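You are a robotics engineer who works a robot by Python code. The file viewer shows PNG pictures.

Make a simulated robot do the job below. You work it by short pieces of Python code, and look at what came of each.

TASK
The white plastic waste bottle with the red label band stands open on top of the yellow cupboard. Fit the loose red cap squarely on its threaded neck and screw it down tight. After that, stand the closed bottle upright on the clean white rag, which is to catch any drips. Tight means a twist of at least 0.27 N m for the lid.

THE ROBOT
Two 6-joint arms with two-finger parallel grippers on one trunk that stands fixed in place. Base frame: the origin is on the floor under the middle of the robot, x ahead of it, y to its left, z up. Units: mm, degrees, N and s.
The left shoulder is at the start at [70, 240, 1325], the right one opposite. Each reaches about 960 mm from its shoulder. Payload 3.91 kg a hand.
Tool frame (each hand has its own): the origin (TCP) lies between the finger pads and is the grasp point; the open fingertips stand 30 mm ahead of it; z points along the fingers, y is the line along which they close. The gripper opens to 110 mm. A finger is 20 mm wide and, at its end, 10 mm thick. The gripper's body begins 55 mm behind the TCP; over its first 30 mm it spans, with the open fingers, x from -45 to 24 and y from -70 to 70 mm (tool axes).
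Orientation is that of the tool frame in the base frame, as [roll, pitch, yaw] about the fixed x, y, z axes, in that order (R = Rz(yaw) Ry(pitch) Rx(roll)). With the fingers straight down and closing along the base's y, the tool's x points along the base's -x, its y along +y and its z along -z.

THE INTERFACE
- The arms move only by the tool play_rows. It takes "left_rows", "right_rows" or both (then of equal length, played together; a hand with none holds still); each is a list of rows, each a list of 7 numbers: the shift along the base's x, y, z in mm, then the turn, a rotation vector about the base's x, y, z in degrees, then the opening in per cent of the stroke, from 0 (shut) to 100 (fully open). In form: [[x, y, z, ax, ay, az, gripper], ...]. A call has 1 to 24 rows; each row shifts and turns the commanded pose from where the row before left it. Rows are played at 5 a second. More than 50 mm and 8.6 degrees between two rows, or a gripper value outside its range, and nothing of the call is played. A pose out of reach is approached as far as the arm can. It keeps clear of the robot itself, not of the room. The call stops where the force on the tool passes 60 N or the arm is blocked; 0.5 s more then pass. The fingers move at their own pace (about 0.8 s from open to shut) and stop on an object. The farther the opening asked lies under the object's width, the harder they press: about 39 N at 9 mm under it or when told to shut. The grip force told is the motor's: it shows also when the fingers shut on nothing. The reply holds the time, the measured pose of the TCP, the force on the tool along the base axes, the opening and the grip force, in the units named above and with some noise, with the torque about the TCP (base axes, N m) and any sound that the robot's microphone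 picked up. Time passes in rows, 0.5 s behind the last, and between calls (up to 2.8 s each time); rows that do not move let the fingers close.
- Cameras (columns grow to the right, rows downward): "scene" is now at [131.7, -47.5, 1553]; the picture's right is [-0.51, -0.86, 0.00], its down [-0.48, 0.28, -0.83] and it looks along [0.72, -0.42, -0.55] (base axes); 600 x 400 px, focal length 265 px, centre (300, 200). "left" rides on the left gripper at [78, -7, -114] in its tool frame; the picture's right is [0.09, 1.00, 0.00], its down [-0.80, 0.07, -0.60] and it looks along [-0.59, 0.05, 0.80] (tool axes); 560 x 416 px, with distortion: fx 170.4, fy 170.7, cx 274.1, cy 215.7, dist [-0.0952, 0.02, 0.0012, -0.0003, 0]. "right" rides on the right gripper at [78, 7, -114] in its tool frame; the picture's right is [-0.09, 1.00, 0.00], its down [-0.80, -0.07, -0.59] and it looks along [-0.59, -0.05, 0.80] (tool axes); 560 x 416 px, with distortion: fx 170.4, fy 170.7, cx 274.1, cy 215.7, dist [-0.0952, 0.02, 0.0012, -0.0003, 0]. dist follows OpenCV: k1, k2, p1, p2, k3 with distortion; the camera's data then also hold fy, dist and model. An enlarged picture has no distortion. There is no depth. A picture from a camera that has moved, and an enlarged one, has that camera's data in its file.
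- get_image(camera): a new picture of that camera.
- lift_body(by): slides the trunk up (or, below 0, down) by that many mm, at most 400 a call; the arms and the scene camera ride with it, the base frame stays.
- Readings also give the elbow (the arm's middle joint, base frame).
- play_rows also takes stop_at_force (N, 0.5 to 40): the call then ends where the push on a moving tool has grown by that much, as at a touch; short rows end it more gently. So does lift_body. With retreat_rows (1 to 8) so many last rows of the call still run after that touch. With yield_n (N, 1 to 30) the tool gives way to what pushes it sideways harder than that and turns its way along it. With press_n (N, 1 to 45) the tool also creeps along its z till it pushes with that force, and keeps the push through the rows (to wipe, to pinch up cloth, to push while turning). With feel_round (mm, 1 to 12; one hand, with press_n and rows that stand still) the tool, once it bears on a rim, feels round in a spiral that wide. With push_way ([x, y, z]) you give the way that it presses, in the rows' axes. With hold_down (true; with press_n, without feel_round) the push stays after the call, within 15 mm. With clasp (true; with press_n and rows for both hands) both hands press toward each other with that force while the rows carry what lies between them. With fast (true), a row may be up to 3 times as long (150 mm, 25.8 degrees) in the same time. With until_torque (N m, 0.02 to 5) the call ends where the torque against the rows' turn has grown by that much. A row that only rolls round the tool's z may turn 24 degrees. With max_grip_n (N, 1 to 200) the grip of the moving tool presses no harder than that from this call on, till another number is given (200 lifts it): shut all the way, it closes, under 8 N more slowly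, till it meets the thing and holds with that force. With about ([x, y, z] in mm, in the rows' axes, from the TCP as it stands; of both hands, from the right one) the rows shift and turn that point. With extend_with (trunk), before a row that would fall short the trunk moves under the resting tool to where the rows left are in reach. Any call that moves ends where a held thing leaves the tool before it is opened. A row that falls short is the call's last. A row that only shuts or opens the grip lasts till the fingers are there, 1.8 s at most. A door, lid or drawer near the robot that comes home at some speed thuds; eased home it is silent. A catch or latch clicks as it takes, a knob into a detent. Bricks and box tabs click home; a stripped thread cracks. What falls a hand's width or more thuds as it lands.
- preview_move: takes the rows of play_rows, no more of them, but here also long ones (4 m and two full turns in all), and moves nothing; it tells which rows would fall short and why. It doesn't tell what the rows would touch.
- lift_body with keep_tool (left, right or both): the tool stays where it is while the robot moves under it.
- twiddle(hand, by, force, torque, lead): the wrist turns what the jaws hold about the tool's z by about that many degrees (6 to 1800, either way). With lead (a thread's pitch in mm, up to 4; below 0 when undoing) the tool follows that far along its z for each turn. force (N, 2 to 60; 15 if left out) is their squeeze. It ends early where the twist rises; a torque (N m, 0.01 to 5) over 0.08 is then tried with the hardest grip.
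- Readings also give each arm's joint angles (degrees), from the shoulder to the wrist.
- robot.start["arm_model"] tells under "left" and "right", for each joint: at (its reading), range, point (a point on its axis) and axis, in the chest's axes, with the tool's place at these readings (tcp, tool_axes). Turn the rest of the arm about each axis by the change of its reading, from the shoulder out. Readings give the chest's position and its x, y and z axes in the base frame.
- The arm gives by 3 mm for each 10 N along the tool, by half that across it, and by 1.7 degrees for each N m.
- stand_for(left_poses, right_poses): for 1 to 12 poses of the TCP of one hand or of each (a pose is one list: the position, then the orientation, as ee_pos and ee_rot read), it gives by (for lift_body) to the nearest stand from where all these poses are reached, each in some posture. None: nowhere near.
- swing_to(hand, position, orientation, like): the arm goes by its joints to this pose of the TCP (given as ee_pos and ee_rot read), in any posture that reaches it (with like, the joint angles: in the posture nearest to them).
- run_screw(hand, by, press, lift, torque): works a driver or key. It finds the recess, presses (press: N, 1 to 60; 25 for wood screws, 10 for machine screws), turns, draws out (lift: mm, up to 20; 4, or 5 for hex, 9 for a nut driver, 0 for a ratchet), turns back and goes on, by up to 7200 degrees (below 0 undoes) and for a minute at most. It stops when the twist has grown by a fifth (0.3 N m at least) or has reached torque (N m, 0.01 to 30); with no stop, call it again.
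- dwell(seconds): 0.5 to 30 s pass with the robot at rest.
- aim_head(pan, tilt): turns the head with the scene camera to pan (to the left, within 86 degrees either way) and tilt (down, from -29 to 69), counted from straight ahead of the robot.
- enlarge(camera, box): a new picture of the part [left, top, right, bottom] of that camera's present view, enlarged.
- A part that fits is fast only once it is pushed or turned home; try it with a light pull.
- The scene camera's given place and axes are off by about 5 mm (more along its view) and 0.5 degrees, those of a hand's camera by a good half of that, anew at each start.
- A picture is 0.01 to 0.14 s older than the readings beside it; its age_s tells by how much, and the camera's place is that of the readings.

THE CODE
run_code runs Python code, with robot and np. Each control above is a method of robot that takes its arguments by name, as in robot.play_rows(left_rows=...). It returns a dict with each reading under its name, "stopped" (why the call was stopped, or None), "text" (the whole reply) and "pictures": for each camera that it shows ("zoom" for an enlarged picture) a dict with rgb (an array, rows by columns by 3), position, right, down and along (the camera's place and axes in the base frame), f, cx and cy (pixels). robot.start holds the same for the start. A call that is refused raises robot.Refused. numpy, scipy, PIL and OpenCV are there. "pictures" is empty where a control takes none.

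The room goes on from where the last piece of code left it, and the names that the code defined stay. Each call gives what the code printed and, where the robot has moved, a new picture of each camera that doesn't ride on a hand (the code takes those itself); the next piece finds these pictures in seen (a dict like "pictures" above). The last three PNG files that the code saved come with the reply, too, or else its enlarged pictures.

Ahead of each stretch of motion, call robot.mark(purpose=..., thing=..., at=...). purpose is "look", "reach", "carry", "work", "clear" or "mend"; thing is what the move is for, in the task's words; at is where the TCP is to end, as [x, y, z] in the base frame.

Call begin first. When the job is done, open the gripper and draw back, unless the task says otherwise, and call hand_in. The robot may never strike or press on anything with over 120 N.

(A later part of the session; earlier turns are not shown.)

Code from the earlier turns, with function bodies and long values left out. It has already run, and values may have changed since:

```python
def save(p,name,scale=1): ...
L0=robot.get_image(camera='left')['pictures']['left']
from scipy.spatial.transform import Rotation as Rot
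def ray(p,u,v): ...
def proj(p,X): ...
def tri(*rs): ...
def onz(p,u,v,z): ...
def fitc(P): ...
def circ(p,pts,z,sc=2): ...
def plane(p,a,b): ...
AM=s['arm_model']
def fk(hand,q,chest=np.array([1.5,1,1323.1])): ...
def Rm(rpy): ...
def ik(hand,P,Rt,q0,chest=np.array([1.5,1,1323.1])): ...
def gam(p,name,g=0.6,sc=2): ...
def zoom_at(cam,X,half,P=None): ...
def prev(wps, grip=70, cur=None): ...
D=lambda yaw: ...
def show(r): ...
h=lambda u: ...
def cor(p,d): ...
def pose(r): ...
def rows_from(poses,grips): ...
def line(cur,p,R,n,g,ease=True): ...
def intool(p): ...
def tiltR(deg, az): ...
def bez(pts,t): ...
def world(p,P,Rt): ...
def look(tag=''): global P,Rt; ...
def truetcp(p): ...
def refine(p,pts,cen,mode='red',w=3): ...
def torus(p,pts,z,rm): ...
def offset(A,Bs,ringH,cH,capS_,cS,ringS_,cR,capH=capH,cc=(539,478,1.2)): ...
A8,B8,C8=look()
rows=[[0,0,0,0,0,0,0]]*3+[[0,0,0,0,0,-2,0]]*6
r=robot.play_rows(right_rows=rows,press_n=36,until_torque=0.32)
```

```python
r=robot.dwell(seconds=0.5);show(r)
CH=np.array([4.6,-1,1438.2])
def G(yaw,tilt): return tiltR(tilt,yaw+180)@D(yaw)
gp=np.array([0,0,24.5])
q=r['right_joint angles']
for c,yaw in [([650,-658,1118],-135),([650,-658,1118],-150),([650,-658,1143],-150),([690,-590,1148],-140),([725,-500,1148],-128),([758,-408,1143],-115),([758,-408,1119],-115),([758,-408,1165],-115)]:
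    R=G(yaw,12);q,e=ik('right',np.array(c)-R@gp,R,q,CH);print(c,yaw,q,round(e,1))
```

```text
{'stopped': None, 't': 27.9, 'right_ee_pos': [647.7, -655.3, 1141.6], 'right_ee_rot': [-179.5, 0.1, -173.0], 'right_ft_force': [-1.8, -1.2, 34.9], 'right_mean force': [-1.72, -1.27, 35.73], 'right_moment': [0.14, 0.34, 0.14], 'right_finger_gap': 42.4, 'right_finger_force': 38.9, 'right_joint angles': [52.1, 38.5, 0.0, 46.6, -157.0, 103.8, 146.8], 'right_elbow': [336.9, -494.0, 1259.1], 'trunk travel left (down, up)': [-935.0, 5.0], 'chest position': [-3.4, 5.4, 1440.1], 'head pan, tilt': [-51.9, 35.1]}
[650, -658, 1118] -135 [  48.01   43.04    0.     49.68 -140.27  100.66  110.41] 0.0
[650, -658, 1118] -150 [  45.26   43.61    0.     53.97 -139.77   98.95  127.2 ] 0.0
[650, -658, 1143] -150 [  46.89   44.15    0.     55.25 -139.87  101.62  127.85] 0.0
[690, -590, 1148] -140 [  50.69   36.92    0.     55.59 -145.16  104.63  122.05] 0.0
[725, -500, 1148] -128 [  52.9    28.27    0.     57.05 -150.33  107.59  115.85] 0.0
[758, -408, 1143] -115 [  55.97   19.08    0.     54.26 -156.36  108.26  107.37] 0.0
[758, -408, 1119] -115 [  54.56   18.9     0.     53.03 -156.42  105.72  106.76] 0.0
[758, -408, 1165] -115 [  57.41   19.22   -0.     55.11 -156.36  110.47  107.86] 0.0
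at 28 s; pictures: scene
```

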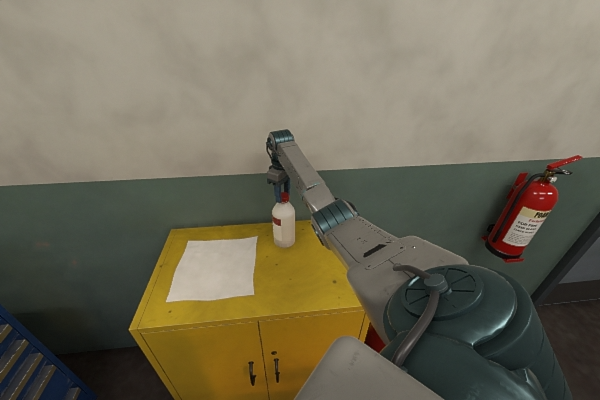

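```python
robot.mark(purpose='work',thing='fresh grip on the red cap to tighten it',at=[647,-661,1142])
r=robot.play_rows(right_rows=[[0,0,0,0,0,0,0]]*5,press_n=1);show(r)
A11,B11,C11=look();print(truetcp(A11)[0])
```

```text
{'stopped': None, 't': 29.1, 'right_ee_pos': [649.4, -657.2, 1141.7], 'right_ee_rot': [-180.0, -0.2, -173.4], 'right_ft_force': [1.0, 1.2, 3.7], 'right_mean force': [-1.39, 0.29, 15.03], 'right_moment': [0.05, 0.08, -0.04], 'right_finger_gap': 42.4, 'right_finger_force': 38.9, 'right_joint angles': [51.6, 38.9, 0.0, 48.3, -156.2, 105.3, 147.7], 'right_elbow': [333.6, -496.1, 1257.7], "right joints allow a turn about the tool's z of": [20.0, -320.0], 'trunk travel left (down, up)': [-935.0, 5.0], 'chest position': [3.7, 0.7, 1439.9], 'head pan, tilt': [-51.9, 35.1]}
[ 650.32 -657.57 1142.32]
at 29 s; pictures: scene, a.png, b.png, c.png
```

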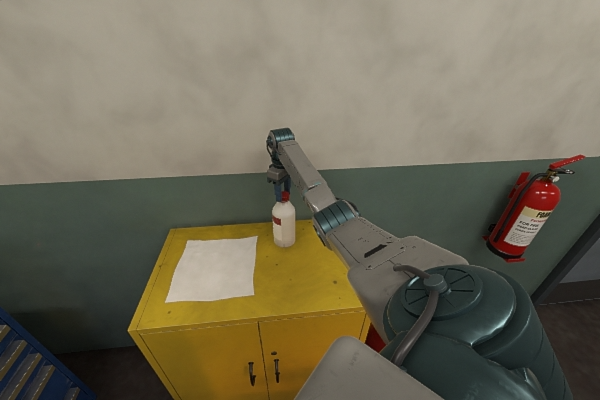

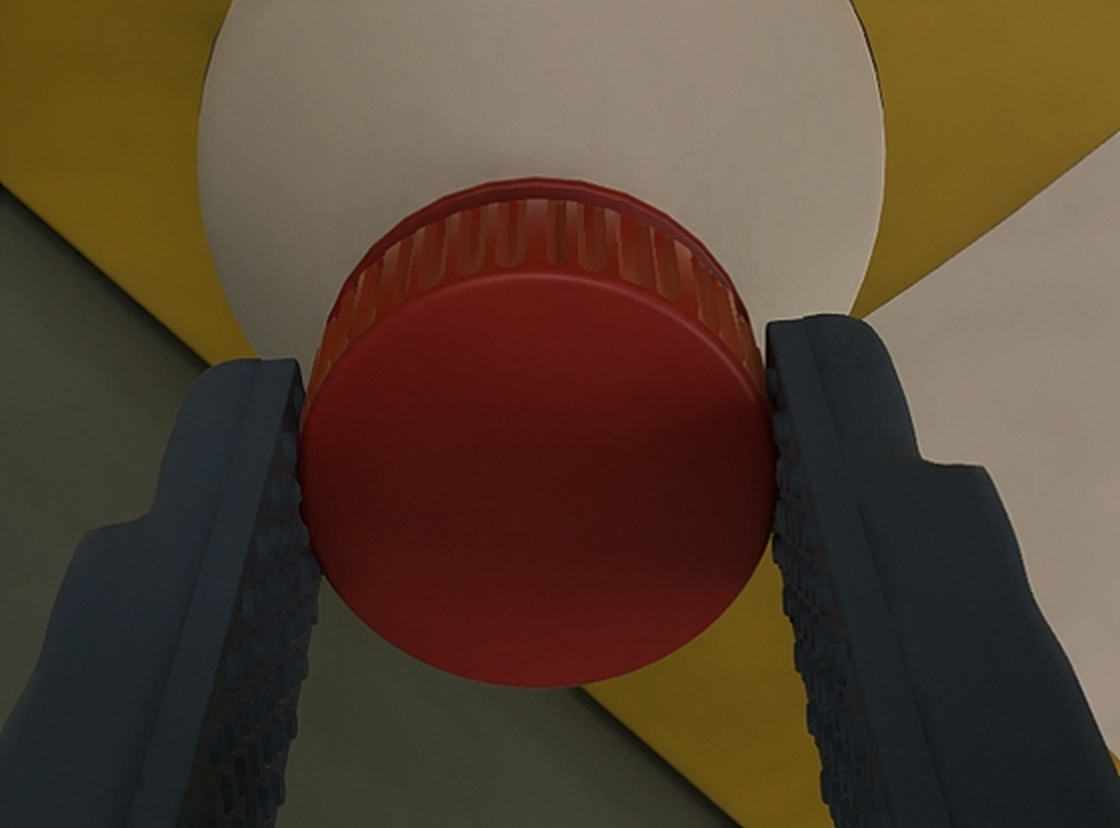

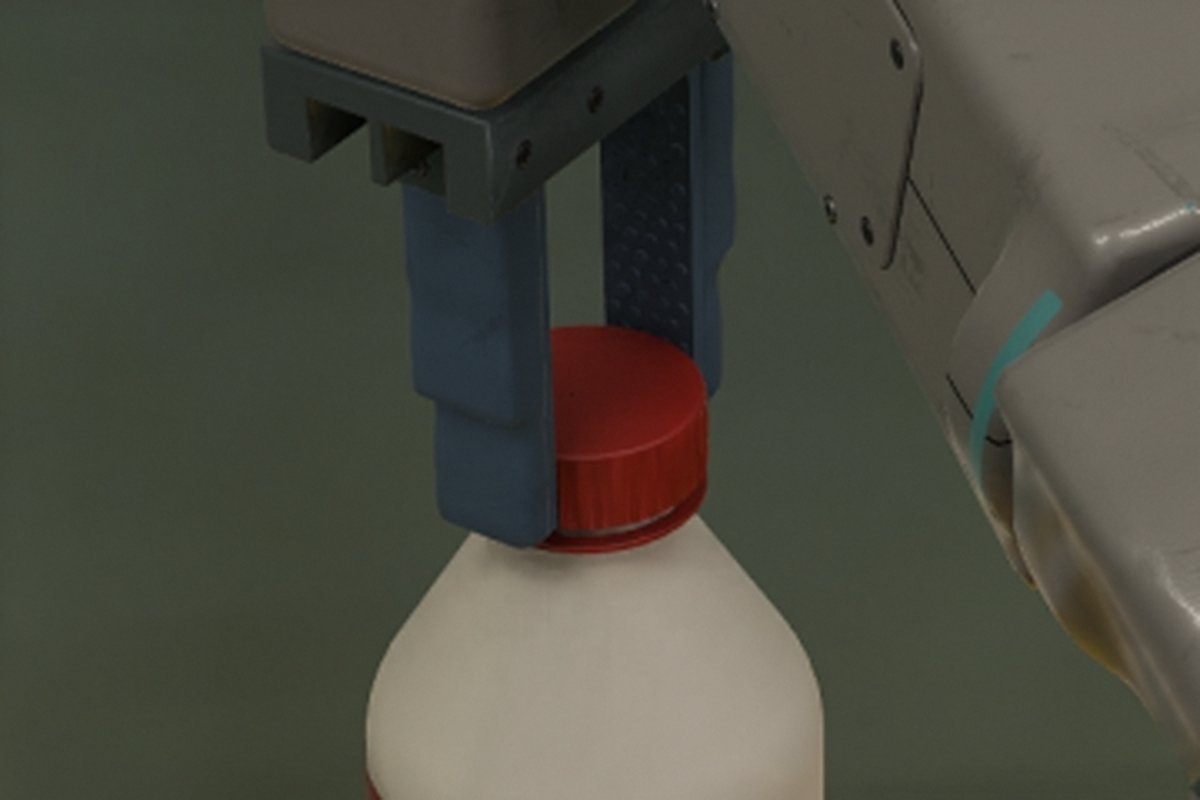

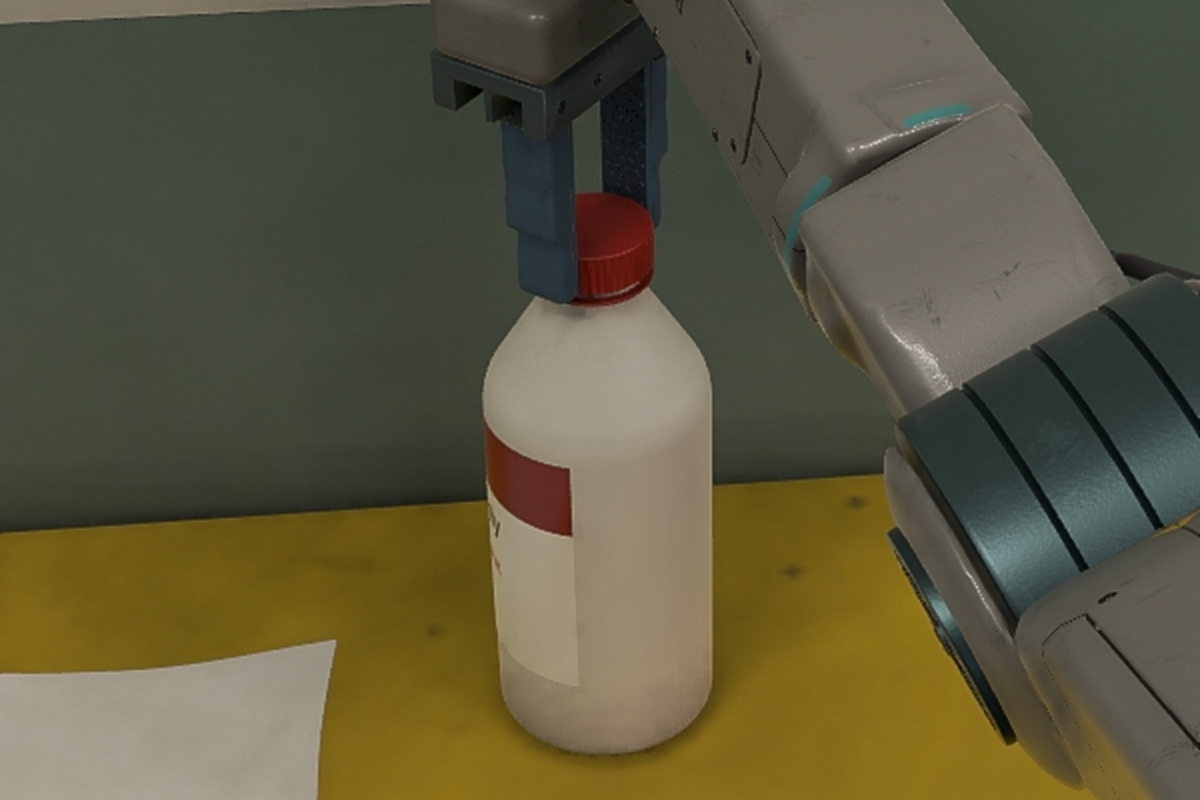

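```python
P,Rt=pose(r)
cc=P+Rt@gp+np.array([0,0,0.8])
Rn=G(-128,12)
rows=[[0,0,0,0,0,0,56]]+line((P,Rt),cc-Rn@gp,Rn,9,56)
r=robot.play_rows(right_rows=rows);show(r)
A12,B12,C12=look();print(truetcp(A12)[0],cc-Rn@gp)
```

```text
{'stopped': None, 't': 32.0, 'right_ee_pos': [647.3, -662.8, 1140.7], 'right_ee_rot': [179.7, 12.0, -128.2], 'right_ft_force': [-0.6, -0.1, 0.4], 'right_moment': [0.01, -0.01, 0.05], 'right_finger_gap': 61.4, 'right_finger_force': 0.0, 'right_joint angles': [49.6, 42.8, 0.0, 47.5, -140.8, 101.8, 102.8], 'right_elbow': [311.9, -516.3, 1259.3], "right joints allow a turn about the tool's z of": [70.0, -270.0], 'trunk travel left (down, up)': [-935.0, 5.0], 'chest position': [4.2, -0.5, 1439.0], 'head pan, tilt': [-51.9, 35.1]}
[ 646.59 -662.79 1141.38] [ 646.18 -661.22 1141.96]
at 32 s; pictures: scene, a.png, b.png, c.png
```

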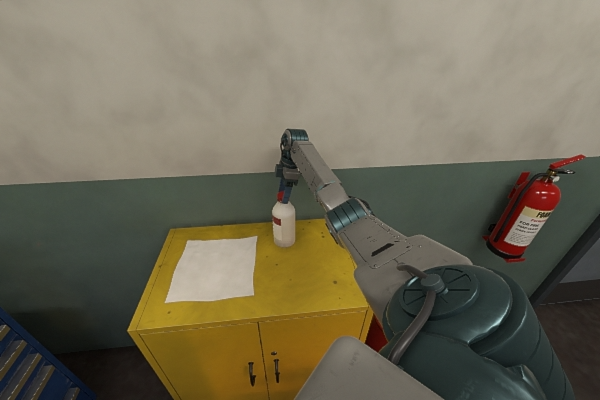

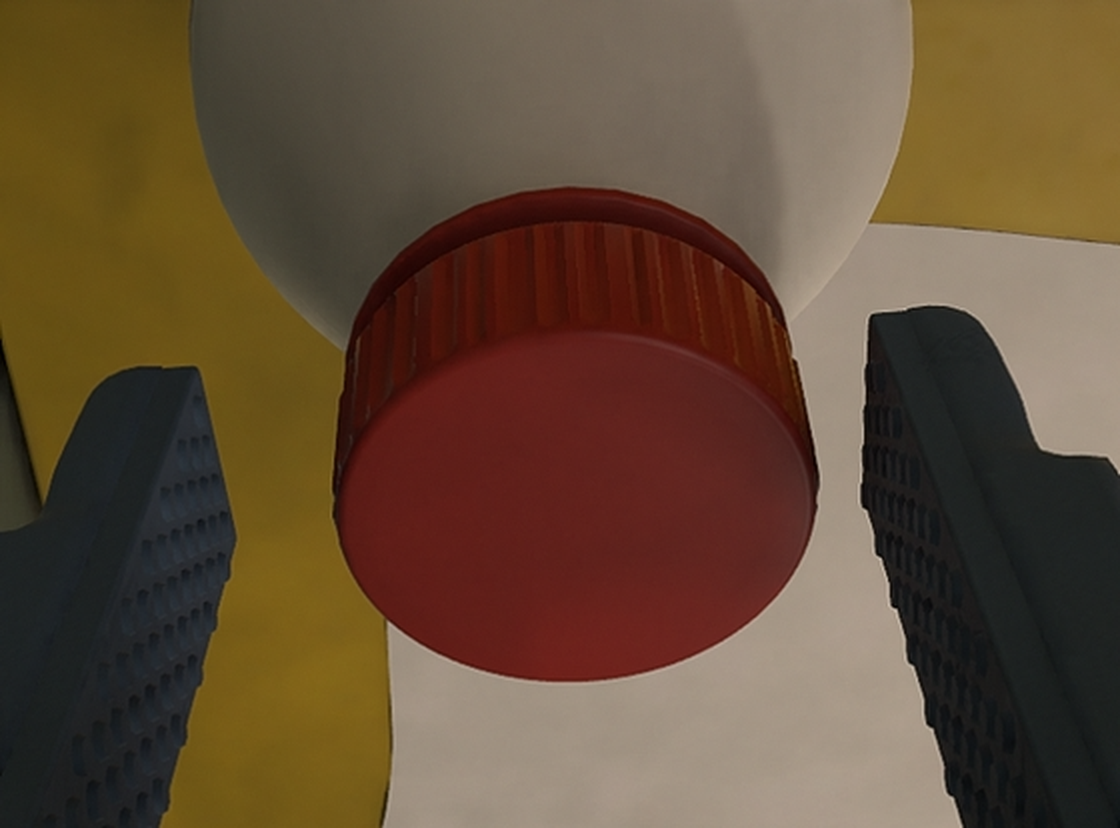

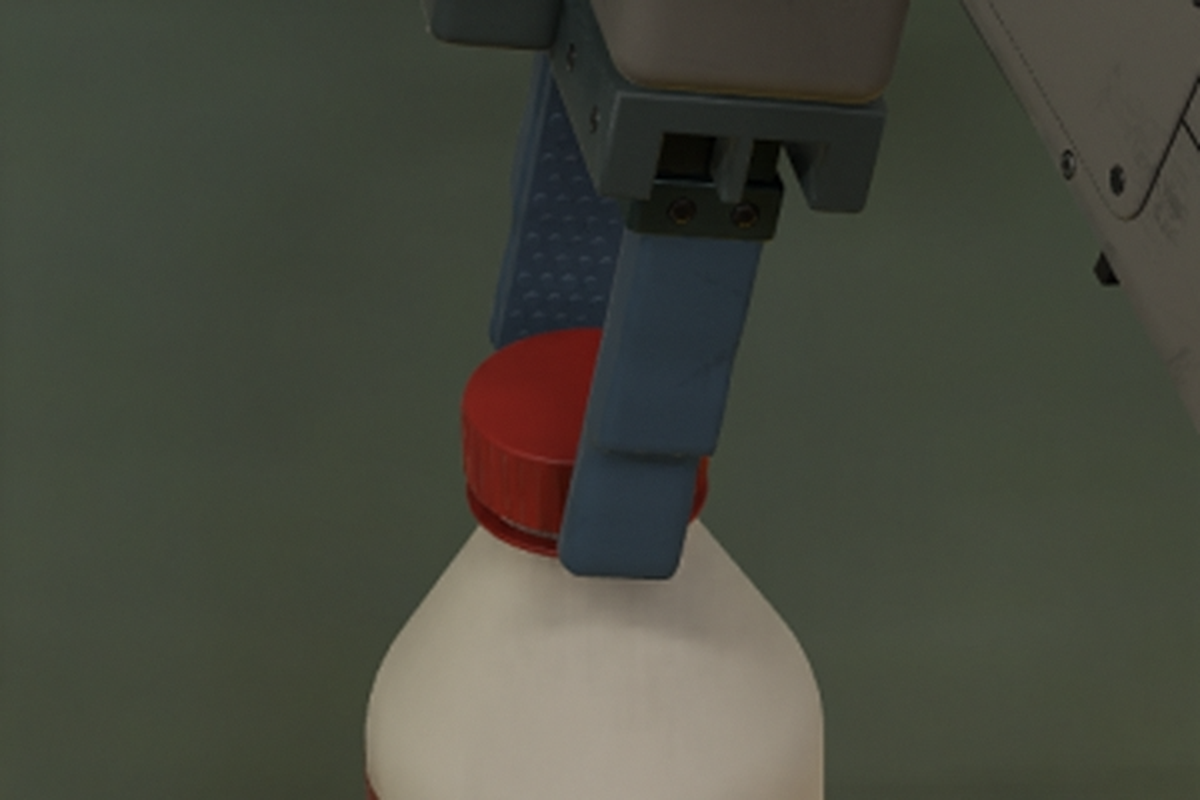

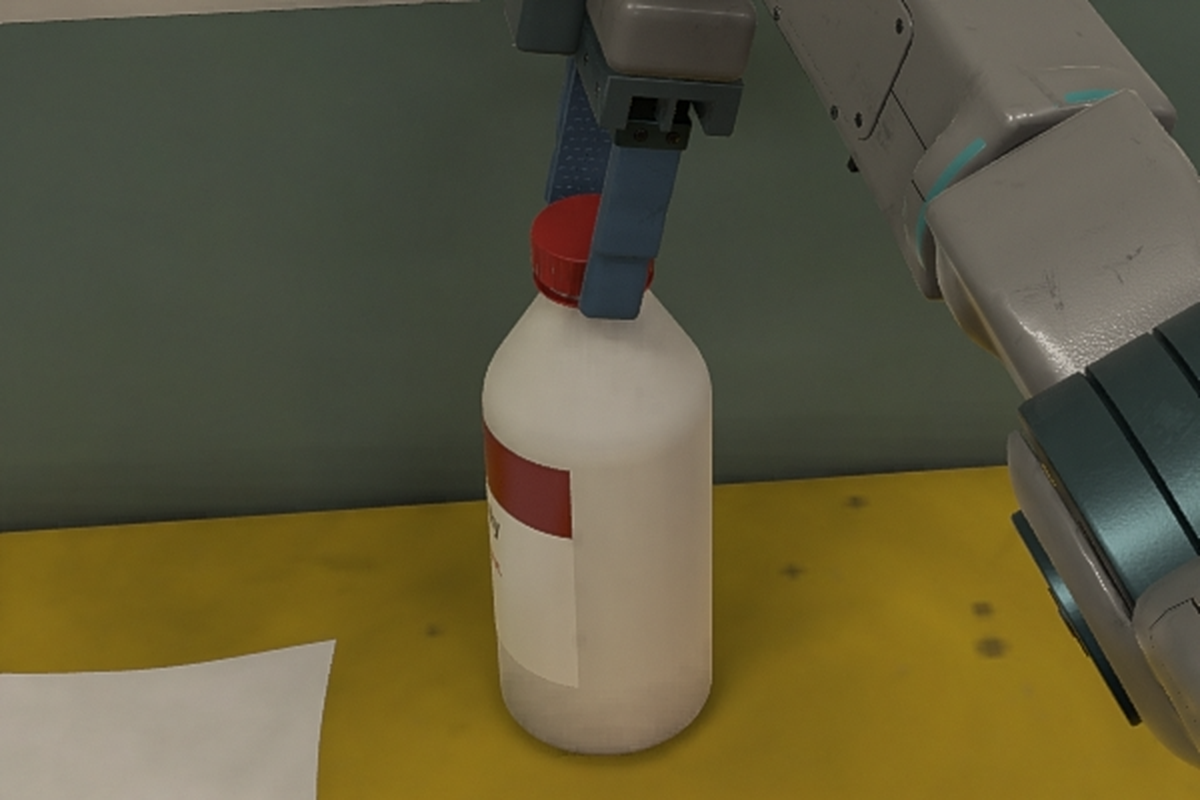

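```python
P,Rt=pose(r)
top12=[(337,520),(365,430),(450,355),(580,326),(700,350),(785,420),(815,505),(785,595),(700,660),(578,682),(460,663),(372,600)]
best=min(((abs(circ(world(A12,P,Rt),top12,z)[1]-21.64),z) for z in np.arange(1117,1128,.25)))[1]
c,rr,e=circ(world(A12,P,Rt),top12,best);print(best,c,rr,e)
d=np.r_[c,best-5.3]-(P+Rt@gp);print(d,Rt.T@d)
if np.linalg.norm(d)<5:
    r=robot.play_rows(right_rows=[[*map(float,d*0.85),0,0,0,56],[0,0,0,0,0,0,0]]);show(r)
    A13,B13,C13=look()
    if 41<r['right_finger_gap']<44:
        robot.mark(purpose='work',thing='screw the red cap tight',at=[float(x) for x in r['right_ee_pos']])
        P,Rt=pose(r)
        rows=[[0,0,0,0,0,0,0]]*6+[[0,0,0,0,0,-2,0]]*9
        r=robot.play_rows(right_rows=rows,press_n=45,push_way=[0,0,-1],until_torque=0.38,about=[float(x) for x in Rt@gp]);show(r)
        A14,B14,C14=look()
```

```text
1124.75 [ 648.46 -655.98] 21.62 [-0.  -0.   0.4  0.3 -0.  -0.6 -0.4  0.3  0.7 -0.1 -0.1 -0.3]
[-1.89  2.73  2.71] [-1.52  3.19 -2.43]
{'stopped': None, 't': 33.4, 'right_ee_pos': [645.8, -660.4, 1143.6], 'right_ee_rot': [179.5, 12.2, -128.2], 'right_ft_force': [0.7, -1.4, -0.2], 'right_moment': [0.04, -0.02, 0.0], 'right_finger_gap': 42.4, 'right_finger_force': 39.0, 'right_joint angles': [49.2, 42.9, 0.0, 48.4, -140.3, 102.2, 103.2], 'right_elbow': [309.6, -519.2, 1256.5], "right joints allow a turn about the tool's z of": [60.0, -270.0], 'trunk travel left (down, up)': [-935.0, 5.0], 'chest position': [4.1, -0.5, 1439.0], 'head pan, tilt': [-51.9, 35.1]}
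{'stopped': None, 't': 38.6, 'right_ee_pos': [639.9, -656.0, 1141.8], 'right_ee_rot': [-179.5, 12.6, -145.3], 'right_ft_force': [-2.8, -0.6, 46.2], 'right_moment': [0.34, 0.27, 0.32], 'right_finger_gap': 42.4, 'right_finger_force': 39.4, 'right_joint angles': [45.6, 43.5, 0.0, 52.3, -139.1, 98.2, 121.8], 'right_elbow': [298.4, -522.0, 1244.7], "right joints allow a turn about the tool's z of": [50.0, -290.0], 'trunk travel left (down, up)': [-935.0, 5.0], 'chest position': [-6.7, 6.3, 1439.5], 'head pan, tilt': [-51.9, 35.1]}
at 39 s; pictures: scene, a.png, b.png, c.png
```

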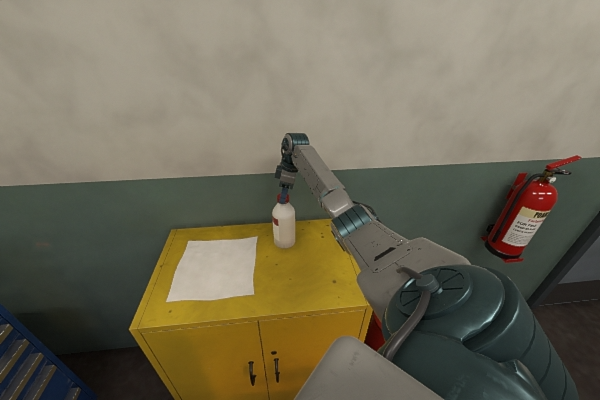

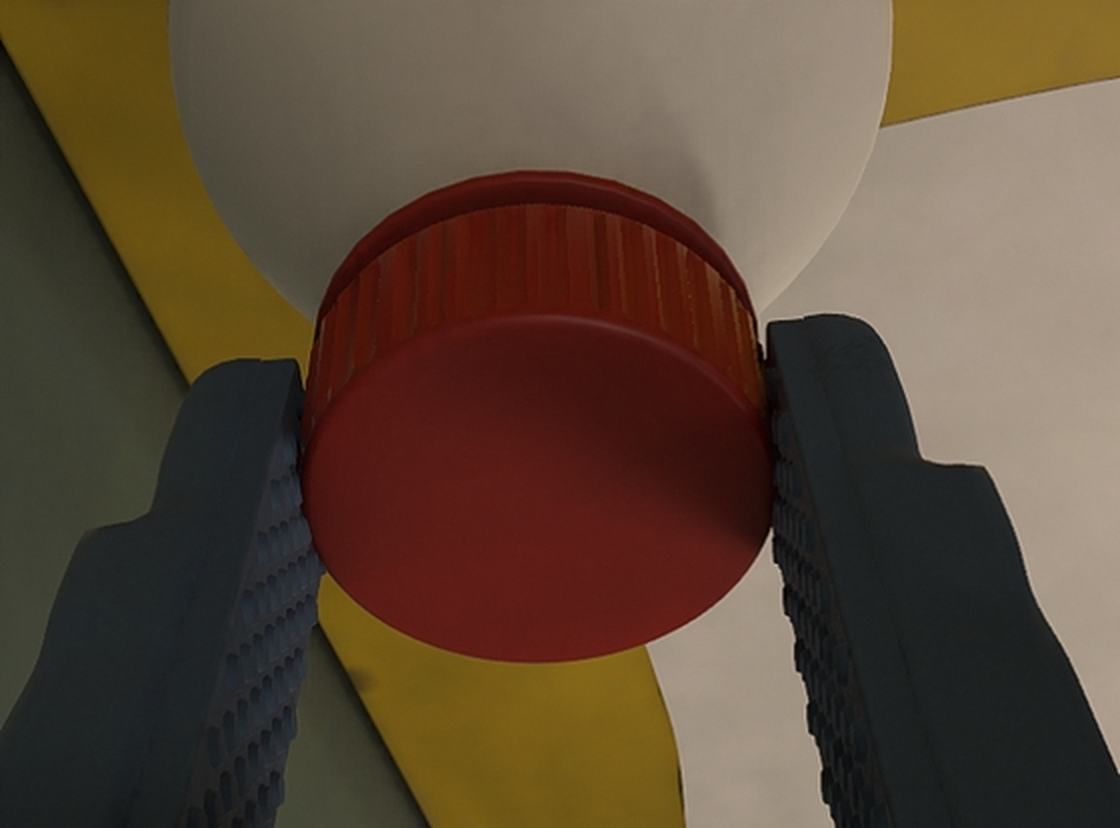

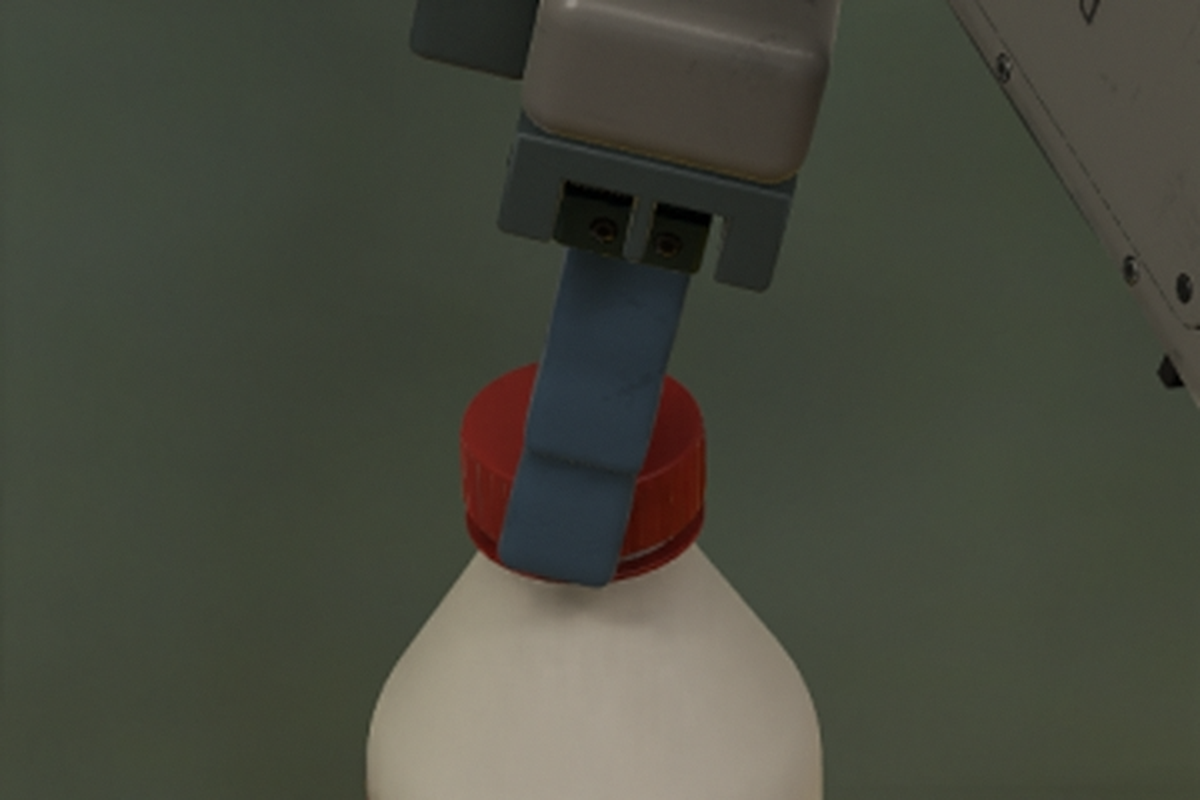

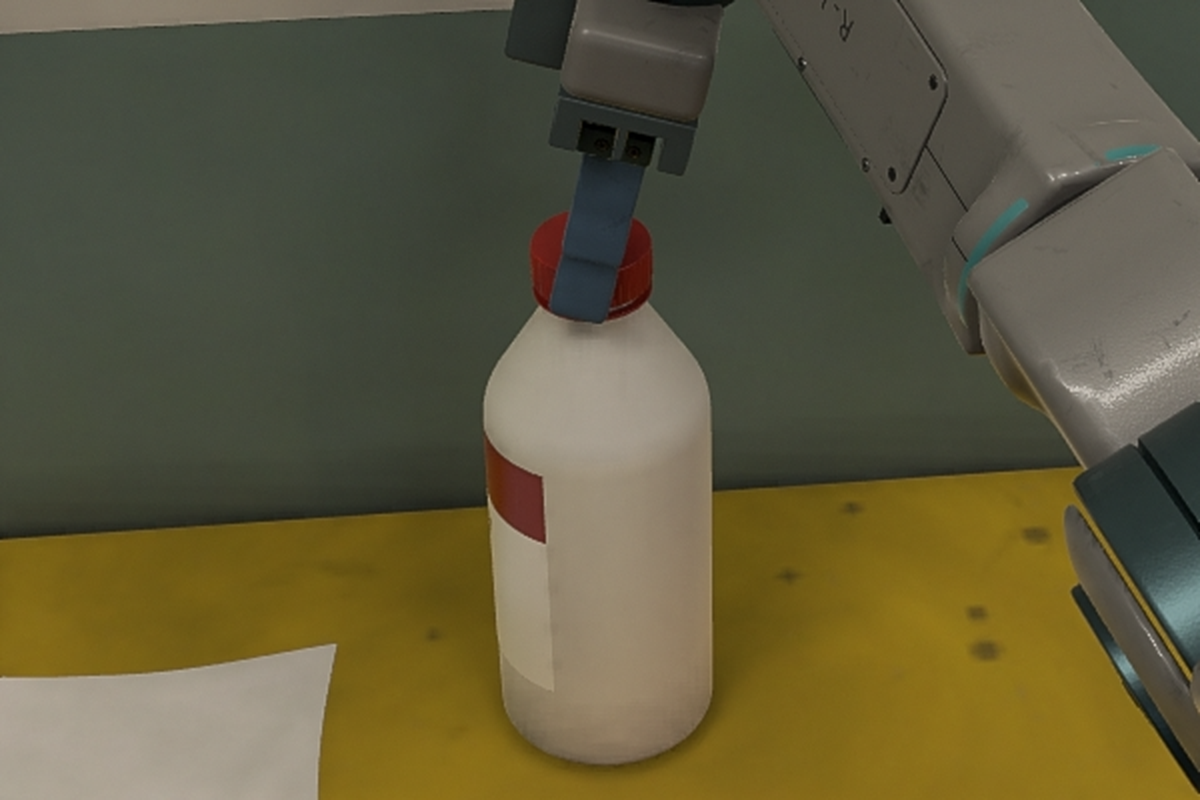

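```python
rng=np.array(AM['left']['range'])
def marg(q):
    q=np.array(q);m=np.minimum(q-rng[:,0],rng[:,1]-q);m[2]=99;return m.min()
def Lh(az,dip=0):
    a=np.radians(az);d=np.radians(dip)
    z=np.array([np.cos(a)*np.cos(d),np.sin(a)*np.cos(d),-np.sin(d)]);x=np.array([0,0,1.])-z*z[2];x/=np.linalg.norm(x)
    return np.stack([x,np.cross(z,x),z],1)
def wrap(q):return (np.array(q)+180)%360-180
for c in ([700,-200],[660,-200],[700,-170],[660,-170],[740,-170],[720,-140]):
    for z in (1150,1190):
        print(c,z)
        for yaw in (-110,-90):
            R=G(yaw,12);q,e=ik('right',np.array([*c,z])-R@gp,R,[55,5,0,55,-160,108,100],CH);print('   R',yaw,q,round(e,1),round(marg(q),1))
        for az in (-60,-80):
            for q0_ in ([35,-20,0,40,-90,50,0],[35,-20,0,40,90,-50,0]):
                q,e=ik('left',np.array([*c,z-100]),Lh(az),q0_,CH);q=wrap(q);print('   L',az,q,round(e,1),round(marg(q),1))
print(r['left_joint angles'],r['left_ee_pos'])
```

```text
[700, -200] 1150
   R -110 [  45.64    0.18    0.     79.7  -166.69  120.62  117.17] 0.0 -5.6
   R -90 [  47.56    0.47    0.     75.84 -165.28  122.7    97.72] 0.0 -7.7
   L -60 [  28.26  -24.79    0.     50.2  -103.39   44.89 -101.96] 0.0 -1.8
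   L -60 [ 28.27 -24.78   0.    50.2   76.61 -44.88  78.05] 0.0 -1.8
   L -80 [  41.73  -20.18    0.     30.14  -97.33   63.07 -107.61] 0.0 2.8
   L -80 [ 41.76 -20.17   0.    30.1   82.68 -63.06  72.38] 0.0 2.8
[700, -200] 1190
   R -110 [  48.92    0.19    0.     80.66 -166.05  124.73  118.34] 0.0 -9.7
   R -90 [  50.73    0.48   -0.     76.82 -164.55  126.71   99.01] 0.0 -11.7
   L -60 [  27.08  -26.4     0.     57.88 -111.35   46.35  -92.9 ] 0.0 -3.4
   L -60 [ 27.09 -26.39   0.    57.88  68.65 -46.35  87.12] 0.0 -3.4
   L -80 [  38.74  -21.37    0.     41.61 -103.16   64.28  -98.01] 0.0 1.6
   L -80 [ 38.76 -21.36   0.    41.6   76.85 -64.27  81.99] 0.0 1.6
[660, -200] 1150
   R -110 [  40.95    0.21    0.     89.08 -165.94  125.17  118.5 ] 0.0 -10.2
   R -90 [  42.69    0.53    0.     85.61 -164.29  127.42   99.33] 0.0 -12.4
   L -60 [  20.51  -27.09    0.     60.66 -110.01   47.31  -97.92] 0.0 -4.1
   L -60 [ 20.52 -27.08   0.    60.66  69.99 -47.31  82.1 ] 0.0 -4.1
   L -80 [  31.49  -22.08    0.     46.76 -104.7    65.22 -100.08] 0.0 0.9
   L -80 [ 31.5  -22.07   0.    46.75  75.31 -65.21  79.93] 0.0 0.9
[660, -200] 1190
   R -110 [  44.5     0.21    0.     90.   -165.09  129.5   119.89] 0.0 -14.5
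   R -90 [  46.13    0.54   -0.     86.54 -163.3   131.63  100.87] 0.0 -16.6
   L -60 [  19.76  -29.02    0.     67.39 -117.06   49.26  -90.18] 0.0 -6.0
   L -60 [ 19.77 -29.01   0.    67.4   62.94 -49.25  89.84] 0.0 -6.0
   L -80 [  30.18  -23.47    0.     54.87 -109.11   66.76  -92.7 ] 0.0 -0.5
   L -80 [ 30.19 -23.47   0.    54.86  70.9  -66.75  87.31] 0.0 -0.5
[700, -170] 1150
   R -110 [  45.67   -3.29   -0.     79.54 -169.76  120.36  117.85] 0.0 -5.8
   R -90 [  47.58   -2.85   -0.     75.71 -168.01  122.41   98.64] 0.0 -7.4
   L -60 [  26.6   -22.65    0.     54.38 -104.17   47.3   -98.99] 0.0 0.3
   L -60 [ 26.61 -22.64   0.    54.38  75.83 -47.3   81.02] 0.0 0.4
   L -80 [  38.97  -18.18    0.     36.18  -98.49   65.69 -104.17] 0.0 4.8
   L -80 [ 38.99 -18.18   0.    36.15  81.52 -65.68  75.82] 0.0 4.8
[700, -170] 1190
   R -110 [  48.94   -3.33    0.     80.49 -169.15  124.48  118.99] 0.0 -9.5
   R -90 [  50.76   -2.88    0.     76.69 -167.29  126.43   99.9 ] 0.0 -11.4
   L -60 [  25.73  -24.15    0.     61.63 -111.3    48.79  -90.52] 0.0 -1.2
   L -60 [ 25.74 -24.14   0.    61.63  68.7  -48.79  89.5 ] 0.0 -1.1
   L -80 [  36.83  -19.26    0.     46.1  -103.17   66.82  -95.62] 0.0 3.7
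   L -80 [ 36.84 -19.25   0.    46.09  76.84 -66.81  84.38] 0.0 3.7
[660, -170] 1150
   R -110 [  40.96   -3.73    0.     88.92 -169.85  125.01  118.55] 0.0 -10.0
   R -90 [  42.7    -3.22   -0.     85.48 -167.84  127.24   99.65] 0.0 -12.2
   L -60 [  19.27  -24.79    0.     64.28 -109.84   49.62  -95.48] 0.0 -1.8
   L -60 [ 19.28 -24.78   0.    64.28  70.16 -49.62  84.54] 0.0 -1.8
   L -80 [  29.83  -19.91    0.     50.82 -104.31   67.67  -97.94] 0.0 3.1
   L -80 [ 29.85 -19.9    0.    50.81  75.7  -67.66  82.07] 0.0 3.1
[660, -170] 1190
   R -110 [  44.51   -3.78    0.     89.84 -169.1   129.36  119.86] 0.0 -14.4
   R -90 [  46.15   -3.26    0.     86.41 -166.92  131.46  101.14] 0.0 -16.5
   L -60 [  18.75  -26.58    0.     70.78 -116.31   51.55  -88.05] 0.0 -3.6
   L -60 [ 18.76 -26.57   0.    70.79  63.69 -51.54  91.97] 0.0 -3.6
   L -80 [  28.85  -21.18    0.     58.43 -108.15   69.1   -90.89] 0.0 1.8
   L -80 [ 28.87 -21.17   0.    58.43  71.86 -69.1   89.12] 0.0 1.8
[740, -170] 1150
   R -110 [  50.91   -2.92    0.     68.98 -169.74  115.09  116.97] 0.0 -5.7
   R -90 [  53.1    -2.53    0.     64.55 -168.21  116.85   97.45] 0.0 -4.2
   L -60 [  35.07  -20.71    0.     41.56  -96.17   45.42 -105.45] 0.0 2.3
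   L -60 [ 35.09 -20.7    0.    41.55  83.83 -45.41  74.56] 0.0 2.3
   L -80 [  55.48  -16.73    0.      5.97  -86.67   63.78 -120.03] 2.7 4.0
   L -80 [ 55.48 -16.73   0.     5.98  93.32 -63.77  59.99] 2.8 4.0
[740, -170] 1190
   R -110 [  53.92   -2.95   -0.     70.01 -169.25  119.03  117.97] 0.0 -5.3
   R -90 [  56.01   -2.55    0.     65.62 -167.65  120.72   98.54] 0.0 -5.7
   L -60 [  33.39  -21.97    0.     50.45 -104.59   46.31  -95.3 ] 0.0 1.0
   L -60 [ 33.4  -21.96   0.    50.45  75.41 -46.3   84.71] 0.0 1.0
   L -80 [  47.66  -17.52    0.     27.44  -95.71   64.8  -104.57] 0.0 5.5
   L -80 [ 47.69 -17.51   0.    27.4   84.31 -64.79  75.42] 0.0 5.5
[720, -140] 1150
   R -110 [  48.33   -6.34   -0.     73.9  -172.43  117.27  118.35] 0.0 -8.4
   R -90 [  50.38   -5.78   -0.     69.82 -170.47  119.16   99.19] 0.0 -6.5
   L -60 [  29.09  -19.43    0.     52.3  -101.04   48.53  -99.01] 0.0 3.6
   L -60 [ 29.1  -19.42   0.    52.3   78.96 -48.52  81.  ] 0.0 3.6
   L -80 [  42.42  -15.32    0.     31.3   -95.3    67.32 -106.11] 0.0 7.7
   L -80 [ 42.45 -15.31   0.    31.27  84.71 -67.31  73.88] 0.0 7.7
[720, -140] 1190
   R -110 [  51.47   -6.41   -0.     74.89 -171.89  121.29  119.4 ] 0.0 -7.9
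   R -90 [  53.42   -5.85   -0.     70.84 -169.82  123.09  100.35] 0.0 -8.1
   L -60 [  28.21  -20.68    0.     59.75 -107.9    49.76  -90.38] 0.0 2.3
   L -60 [ 28.22 -20.67   0.    59.75  72.1  -49.75  89.64] 0.0 2.3
   L -80 [ 39.75 -16.21   0.    42.44 -99.91  68.18 -96.9 ] 0.0 6.8
   L -80 [ 39.76 -16.2    0.    42.42  80.1  -68.17  83.1 ] 0.0 6.8
[-18.1, 144.4, 0.0, 121.9, 131.6, -47.8, 24.6] [444.5, 384.9, 1327.4]
at 39 s; pictures: none, as the robot has not moved
```

```python
from scipy.optimize import minimize
CH=np.array([4.3,-0.5,1438.5])
def meet(x,verbose=False):
    cx,cy,cz,yaw,tl,taz,laz,dip=x
    T=tiltR(tl,taz);c=np.array([cx,cy,cz]);ax=T@np.array([0,0,-1.]);out=[]
    for dy in (0,-30):
        R=T@G(yaw+dy,12);q,e=ik('right',c-R@gp,R,[50,5,0,65,-155,105,100],CH);out.append(marg(q)-e)
        if verbose:print('R',q,round(e,1))
    RL=T@Lh(laz,dip);pl=c+ax*125
    q,e=ik('left',pl,RL,[35,-20,0,40,85,-55,75],CH);out.append(min(marg(q)*1.5,q[3]-22)-e)
    if verbose:print('L',q,round(e,1),pl,'bottom',c+ax*219,'low',(c+ax*219)[2]-42*np.sin(np.radians(tl)))
    return np.array(out)
for x in ([715,-240,1150,-100,18,70,-75,0],[700,-240,1150,-100,20,60,-75,0],[700,-230,1150,-100,18,55,-75,0],[690,-220,1150,-105,18,50,-75,0],[700,-210,1150,-105,15,55,-72,0]):
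    print(x,meet(x,True))
L1=robot.get_image(camera='left')['pictures']['left'];save(L1,'a.png',2)
print([onz(L0,u/2,v/2,900).round() for u,v in [(690,315),(815,545),(1119,432),(1119,35)]])
```

```text
R [  44.42   11.54    0.     76.3  -139.07  110.7   110.52] 0.0
R [  41.69   11.19    0.     81.83 -142.35  107.52  141.04] 0.0
L [ 43.52 -21.52   0.    31.14  65.21 -53.21  74.43] 0.0 [ 728.21 -203.7  1031.12] bottom [ 738.15 -176.41  941.72] low 928.7399091676135
[715, -240, 1150, -100, 18, 70, -75, 0] [4.3  7.48 2.22]
R [  40.55   12.68    0.     82.95 -137.22  108.81  111.64] 0.0
R [  37.88   12.29    0.     88.03 -140.79  105.34  142.06] 0.0
L [ 41.02 -21.86   0.    35.32  63.95 -53.84  72.1 ] 0.0 [ 721.38 -202.98 1032.54] bottom [ 737.45 -175.13  944.21] low 929.8424700282079
[700, -240, 1150, -100, 20, 60, -75, 0] [6.19 9.66 1.71]
R [  40.6    10.57    0.     84.15 -141.66  109.9   111.38] 0.0
R [  37.97   10.      0.     89.1  -145.46  106.53  141.45] 0.0
L [ 41.54 -21.07   0.    33.2   68.87 -54.3   68.55] 0.0 [ 722.16 -198.36 1031.12] bottom [ 738.82 -174.56  941.72] low 928.7399091676135
[700, -230, 1150, -100, 18, 55, -75, 0] [5.1  8.47 2.9 ]
R [  38.38    9.37    0.     88.69 -143.85  109.6   117.07] 0.0
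R [  35.96    8.38   -0.     93.23 -148.69  106.6   146.67] 0.0
L [ 38.99 -20.73   0.    37.23  68.95 -55.86  68.27] 0.0 [ 714.83 -190.41 1031.12] bottom [ 733.5  -168.16  941.72] low 928.7399091676135
[690, -220, 1150, -105, 18, 50, -75, 0] [5.4  8.4  3.41]
R [  41.11    7.01   -0.     84.71 -147.57  111.81  116.44] 0.0
R [  38.7     5.95    0.     89.43 -152.41  109.    145.84] 0.0
L [ 37.8  -20.43   0.    38.48  70.74 -53.97  70.39] 0.0 [ 718.56 -183.5  1029.26] bottom [ 732.51 -163.57  938.46] low 927.5918441483882
[700, -210, 1150, -105, 15, 55, -72, 0] [3.19 6.   3.85]
[array([487., 564., 900.]), array([ 950., 1027.,  900.]), array([ 599., 1376.,  900.]), array([224., 848., 900.])]
at 39 s; pictures: a.png
```

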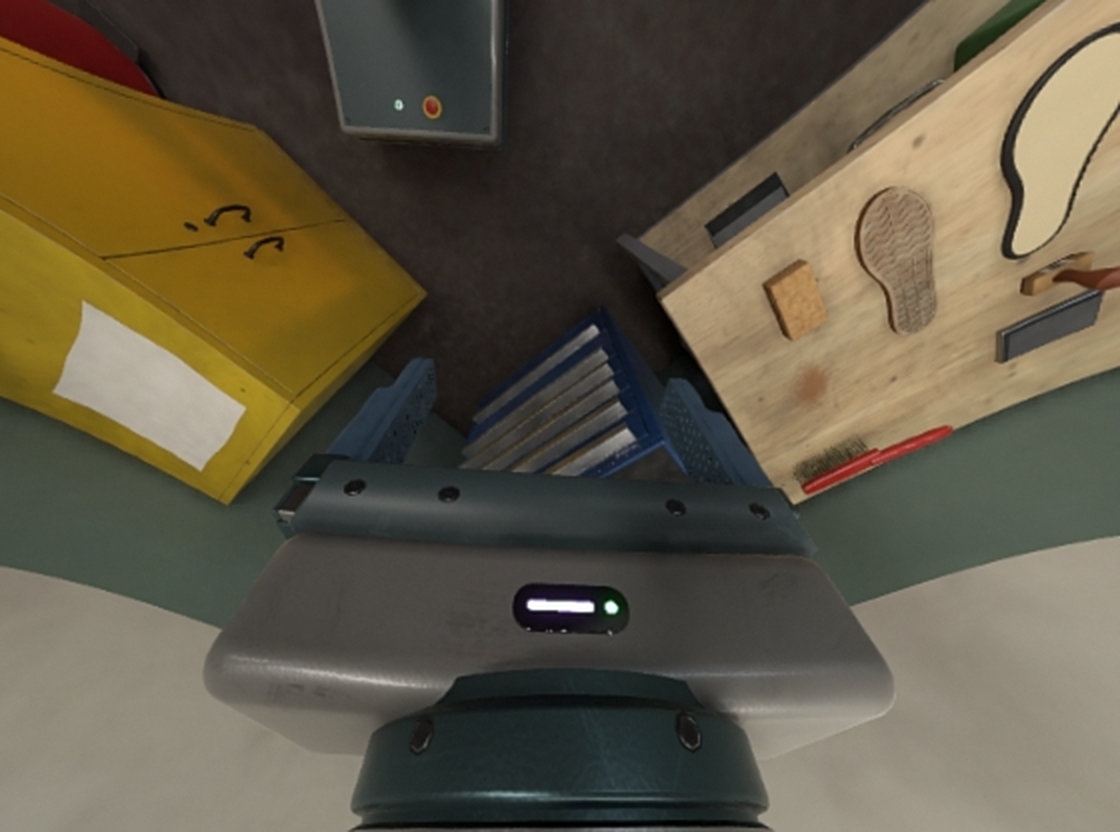

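```python
X=[700,-210,1152,-95,17,42,-72,0];print(meet(X,True))
T=tiltR(X[4],X[5]);cM=np.array(X[:3],float);axM=T@np.array([0,0,-1.]);RM=T@G(X[3],12);RL=T@Lh(X[6],0);pL=cM+axM*125
eul=lambda R:[float(v) for v in Rot.from_matrix(R).as_euler('xyz',degrees=True)]
fl=lambda p:[float(v) for v in p]
pre=pL-RL[:,2]*115
print(robot.stand_for(left_poses=[fl(pL)+eul(RL),fl(pre)+eul(RL)],right_poses=[fl(cM-RM@gp)+eul(RM)]*2)['text'])
qL0=np.array(r['left_joint angles']);pL0=fk('left',qL0,CH)[0]
def jl(qa,qb,n=9):
    a,b=fk('left',qa,CH)[0],fk('left',qb,CH)[0];u=(b-a)/np.linalg.norm(b-a)
    for t in np.linspace(0,1,n):
        p,R,pts=fk('left',qa*(1-t)+qb*t,CH);k=np.clip((p-a)@u,0,np.linalg.norm(b-a));print('  ',p.round(),pts[3].round(),round(np.linalg.norm(p-a-k*u)))
for q0_ in ([25,-15,0,55,75,-60,75],[25,-15,0,55,-105,60,-105]):
    qp,e=ik('left',pre,RL,q0_,CH);print(pre,qp,e);jl(qL0,qp)
qLpre,_=ik('left',pre,RL,[25,-15,0,55,75,-60,75],CH)
# right hand's carry, from the commanded (unloaded) pose
c0=np.array([648.8,-656.4,1119.5])
def carry_path(N=20):
    ts=np.linspace(0,1,N+1);ts=ts*ts*(3-2*ts);out=[]
    a=c0+[0,0,20]
    for t in ts:
        c=bez([a,a+[60,110,22],cM+[15,-150,2],cM],t);R=tiltR(17*t,42)@G(-146.2+(X[3]+146.2)*t,12.1);out.append((c-R@gp,R))
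    return out
ps=carry_path();q=r['right_joint angles']
for p,R in ps[::2]:
    q,e=ik('right',p,R,q,CH);print(p,q,round(marg(q),1))
rowsR=[[0,0,dz,0,0,0,0] for dz in (8,10,10,10)]+rows_from(ps,[0]*20)
print(robot.preview_move(right_rows=rowsR)['text'])
print('fk now',fk('right',r['right_joint angles'],CH)[0],'fk before',fk('right',[49.2,42.9,0,48.4,-140.3,102.2,103.2],CH)[0])
```

```text
R [  40.43    6.93    0.     86.3  -148.3   110.9   105.61] 0.0
R [  37.67    6.3     0.     91.08 -151.77  107.19  135.29] 0.0
L [ 40.48 -20.01   0.    33.32  76.16 -53.4   62.25] 0.0 [ 727.16 -185.55 1032.46] bottom [ 747.58 -167.16  942.57] low 930.2896468457403
[4.1  7.81 4.49]
by: None
[ 690.1   -77.54 1046.14] [ 27.06 -13.39  -0.    61.35  70.91 -64.77  76.71] 6.821210263296962e-13
   [ 451.  378. 1328.] [ 194.  479. 1750.] 0
   [ 494.  436. 1336.] [ 141.  577. 1663.] 73
   [ 524.  495. 1315.] [ 104.  636. 1542.] 138
   [ 549.  532. 1259.] [  91.  649. 1405.] 195
   [ 579.  527. 1178.] [ 106.  613. 1271.] 247
   [ 619.  462. 1089.] [ 142.  534. 1161.] 280
   [ 662.  332. 1021.] [ 192.  420. 1090.] 261
   [ 694.  144. 1001.] [ 240.  285. 1067.] 170
   [ 690.  -78. 1046.] [ 272.  145. 1093.] 0
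[ 690.1   -77.54 1046.14] [  27.04  -13.4    -0.     61.35 -109.09   64.77 -103.3 ] 1.3642420526593924e-12
   [ 451.  378. 1328.] [ 194.  479. 1750.] 0
   [ 558.  460. 1359.] [ 141.  577. 1663.] 138
   [ 618.  539. 1392.] [ 104.  636. 1542.] 240
   [ 639.  594. 1387.] [  91.  649. 1405.] 291
   [ 650.  595. 1329.] [ 106.  613. 1271.] 294
   [ 675.  522. 1235.] [ 142.  534. 1161.] 281
   [ 710.  373. 1136.] [ 192.  420. 1090.] 251
   [ 726.  160. 1065.] [ 240.  285. 1067.] 161
   [ 690.  -78. 1046.] [ 272.  145. 1093.] 0
[ 644.53 -659.26 1163.46] [  46.88   44.08   -0.     54.61 -139.44  101.68  123.85] 13.3
[ 649.37 -650.08 1165.19] [  47.11   43.39   -0.     55.14 -139.36  102.08  123.26] 12.9
[ 661.28 -623.46 1169.23] [  47.39   41.49    0.     57.01 -138.96  103.14  121.92] 11.9
[ 675.71 -580.21 1173.56] [  47.1    38.55   -0.     60.64 -138.19  104.63  120.49] 10.4
[ 688.57 -522.45 1176.59] [  46.13   34.57   -0.     65.8  -137.5   106.23  119.17] 8.8
[ 697.32 -454.95 1177.72] [  44.8    29.53   -0.     71.58 -137.67  107.71  117.65] 7.3
[ 701.19 -384.74 1177.25] [  43.44   23.65   -0.     76.96 -139.18  108.95  115.47] 6.1
[ 700.99 -319.71 1176.02] [  42.25   17.55    0.     81.21 -141.83  109.89  112.53] 5.1
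[ 698.46 -267.02 1174.81] [  41.3    12.15   -0.     84.1  -144.84  110.48  109.3 ] 4.5
[ 695.69 -232.24 1174.05] [  40.65    8.37    0.     85.75 -147.22  110.77  106.68] 4.2
[ 694.47 -219.69 1173.81] [  40.41    6.97    0.     86.29 -148.16  110.85  105.63] 4.2
every row is in reach
fk now [ 646.54 -661.25 1136.47] fk before [ 645.06 -659.56 1146.02]
at 39 s; pictures: scene
```

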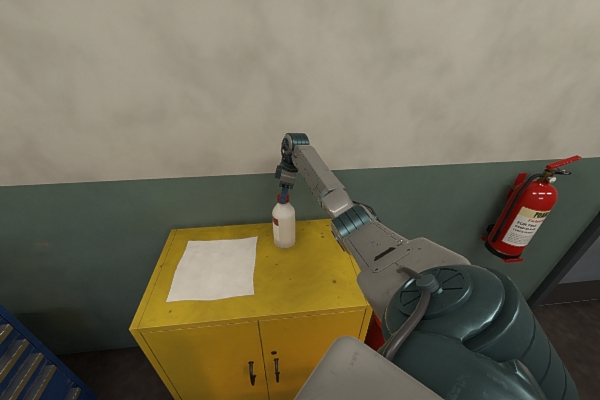

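```python
print('R',robot.stand_for(right_poses=[fl(cM-RM@gp)+eul(RM)])['text'])
for b in (0,20,40,70,115,180):
    p=pL-RL[:,2]*b;q,e=ik('left',p,RL,qLpre,CH)
    print('L',b,q,robot.stand_for(left_poses=[fl(p)+eul(RL)])['text'])
```

```text
R by: 0.0
L 0 [ 40.48 -20.01  -0.    33.32  76.16 -53.4   62.25] by: -700.0
L 20 [ 37.06 -19.09  -0.    40.27  73.5  -55.75  66.2 ] by: -600.0
L 40 [ 34.33 -18.08   0.    45.91  71.91 -57.93  69.2 ] by: -600.0
L 70 [ 30.99 -16.37  -0.    52.91  70.78 -60.92  72.71] by: -500.0
L 115 [ 27.06 -13.39  -0.    61.35  70.91 -64.77  76.71] by: -300.0
L 180 [ 22.73  -8.18  -0.    70.7   73.64 -69.04  81.04] by: -100.0
at 39 s; pictures: scene
```

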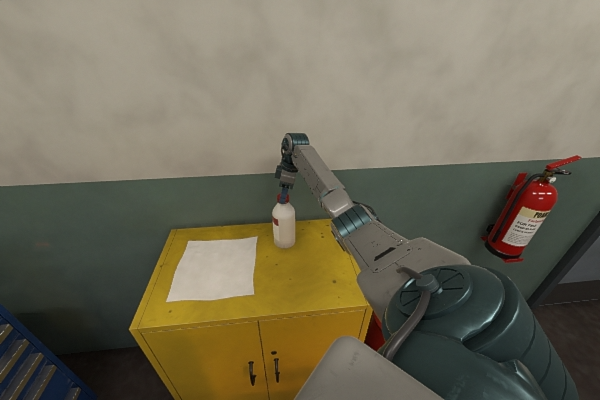

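```python
P,Rt=pose(r)
robot.mark(purpose='look',thing='measure the thread drag of the red cap',at=fl(P))
r=robot.play_rows(right_rows=[[0,0,0,0,0,4,0]]*5,press_n=45,push_way=[0,0,-1],about=fl(Rt@gp));show(r)
A15,B15,C15=look()
```

```text
{'stopped': None, 't': 40.1, 'right_ee_pos': [643.4, -657.1, 1142.0], 'right_ee_rot': [-179.5, 12.9, -126.7], 'right_ft_force': [-1.5, 1.2, 46.7], 'right_moment': [0.36, 0.21, -0.36], 'right_finger_gap': 42.4, 'right_finger_force': 38.6, 'right_joint angles': [49.9, 42.6, 0.0, 45.6, -140.3, 100.2, 100.4], 'right_elbow': [312.8, -518.1, 1256.9], "right joints allow a turn about the tool's z of": [70.0, -270.0], 'trunk travel left (down, up)': [-935.0, 5.0], 'chest position': [-5.5, 8.9, 1439.6], 'head pan, tilt': [-51.9, 35.1]}
at 40 s; pictures: scene, a.png, b.png, c.png
```

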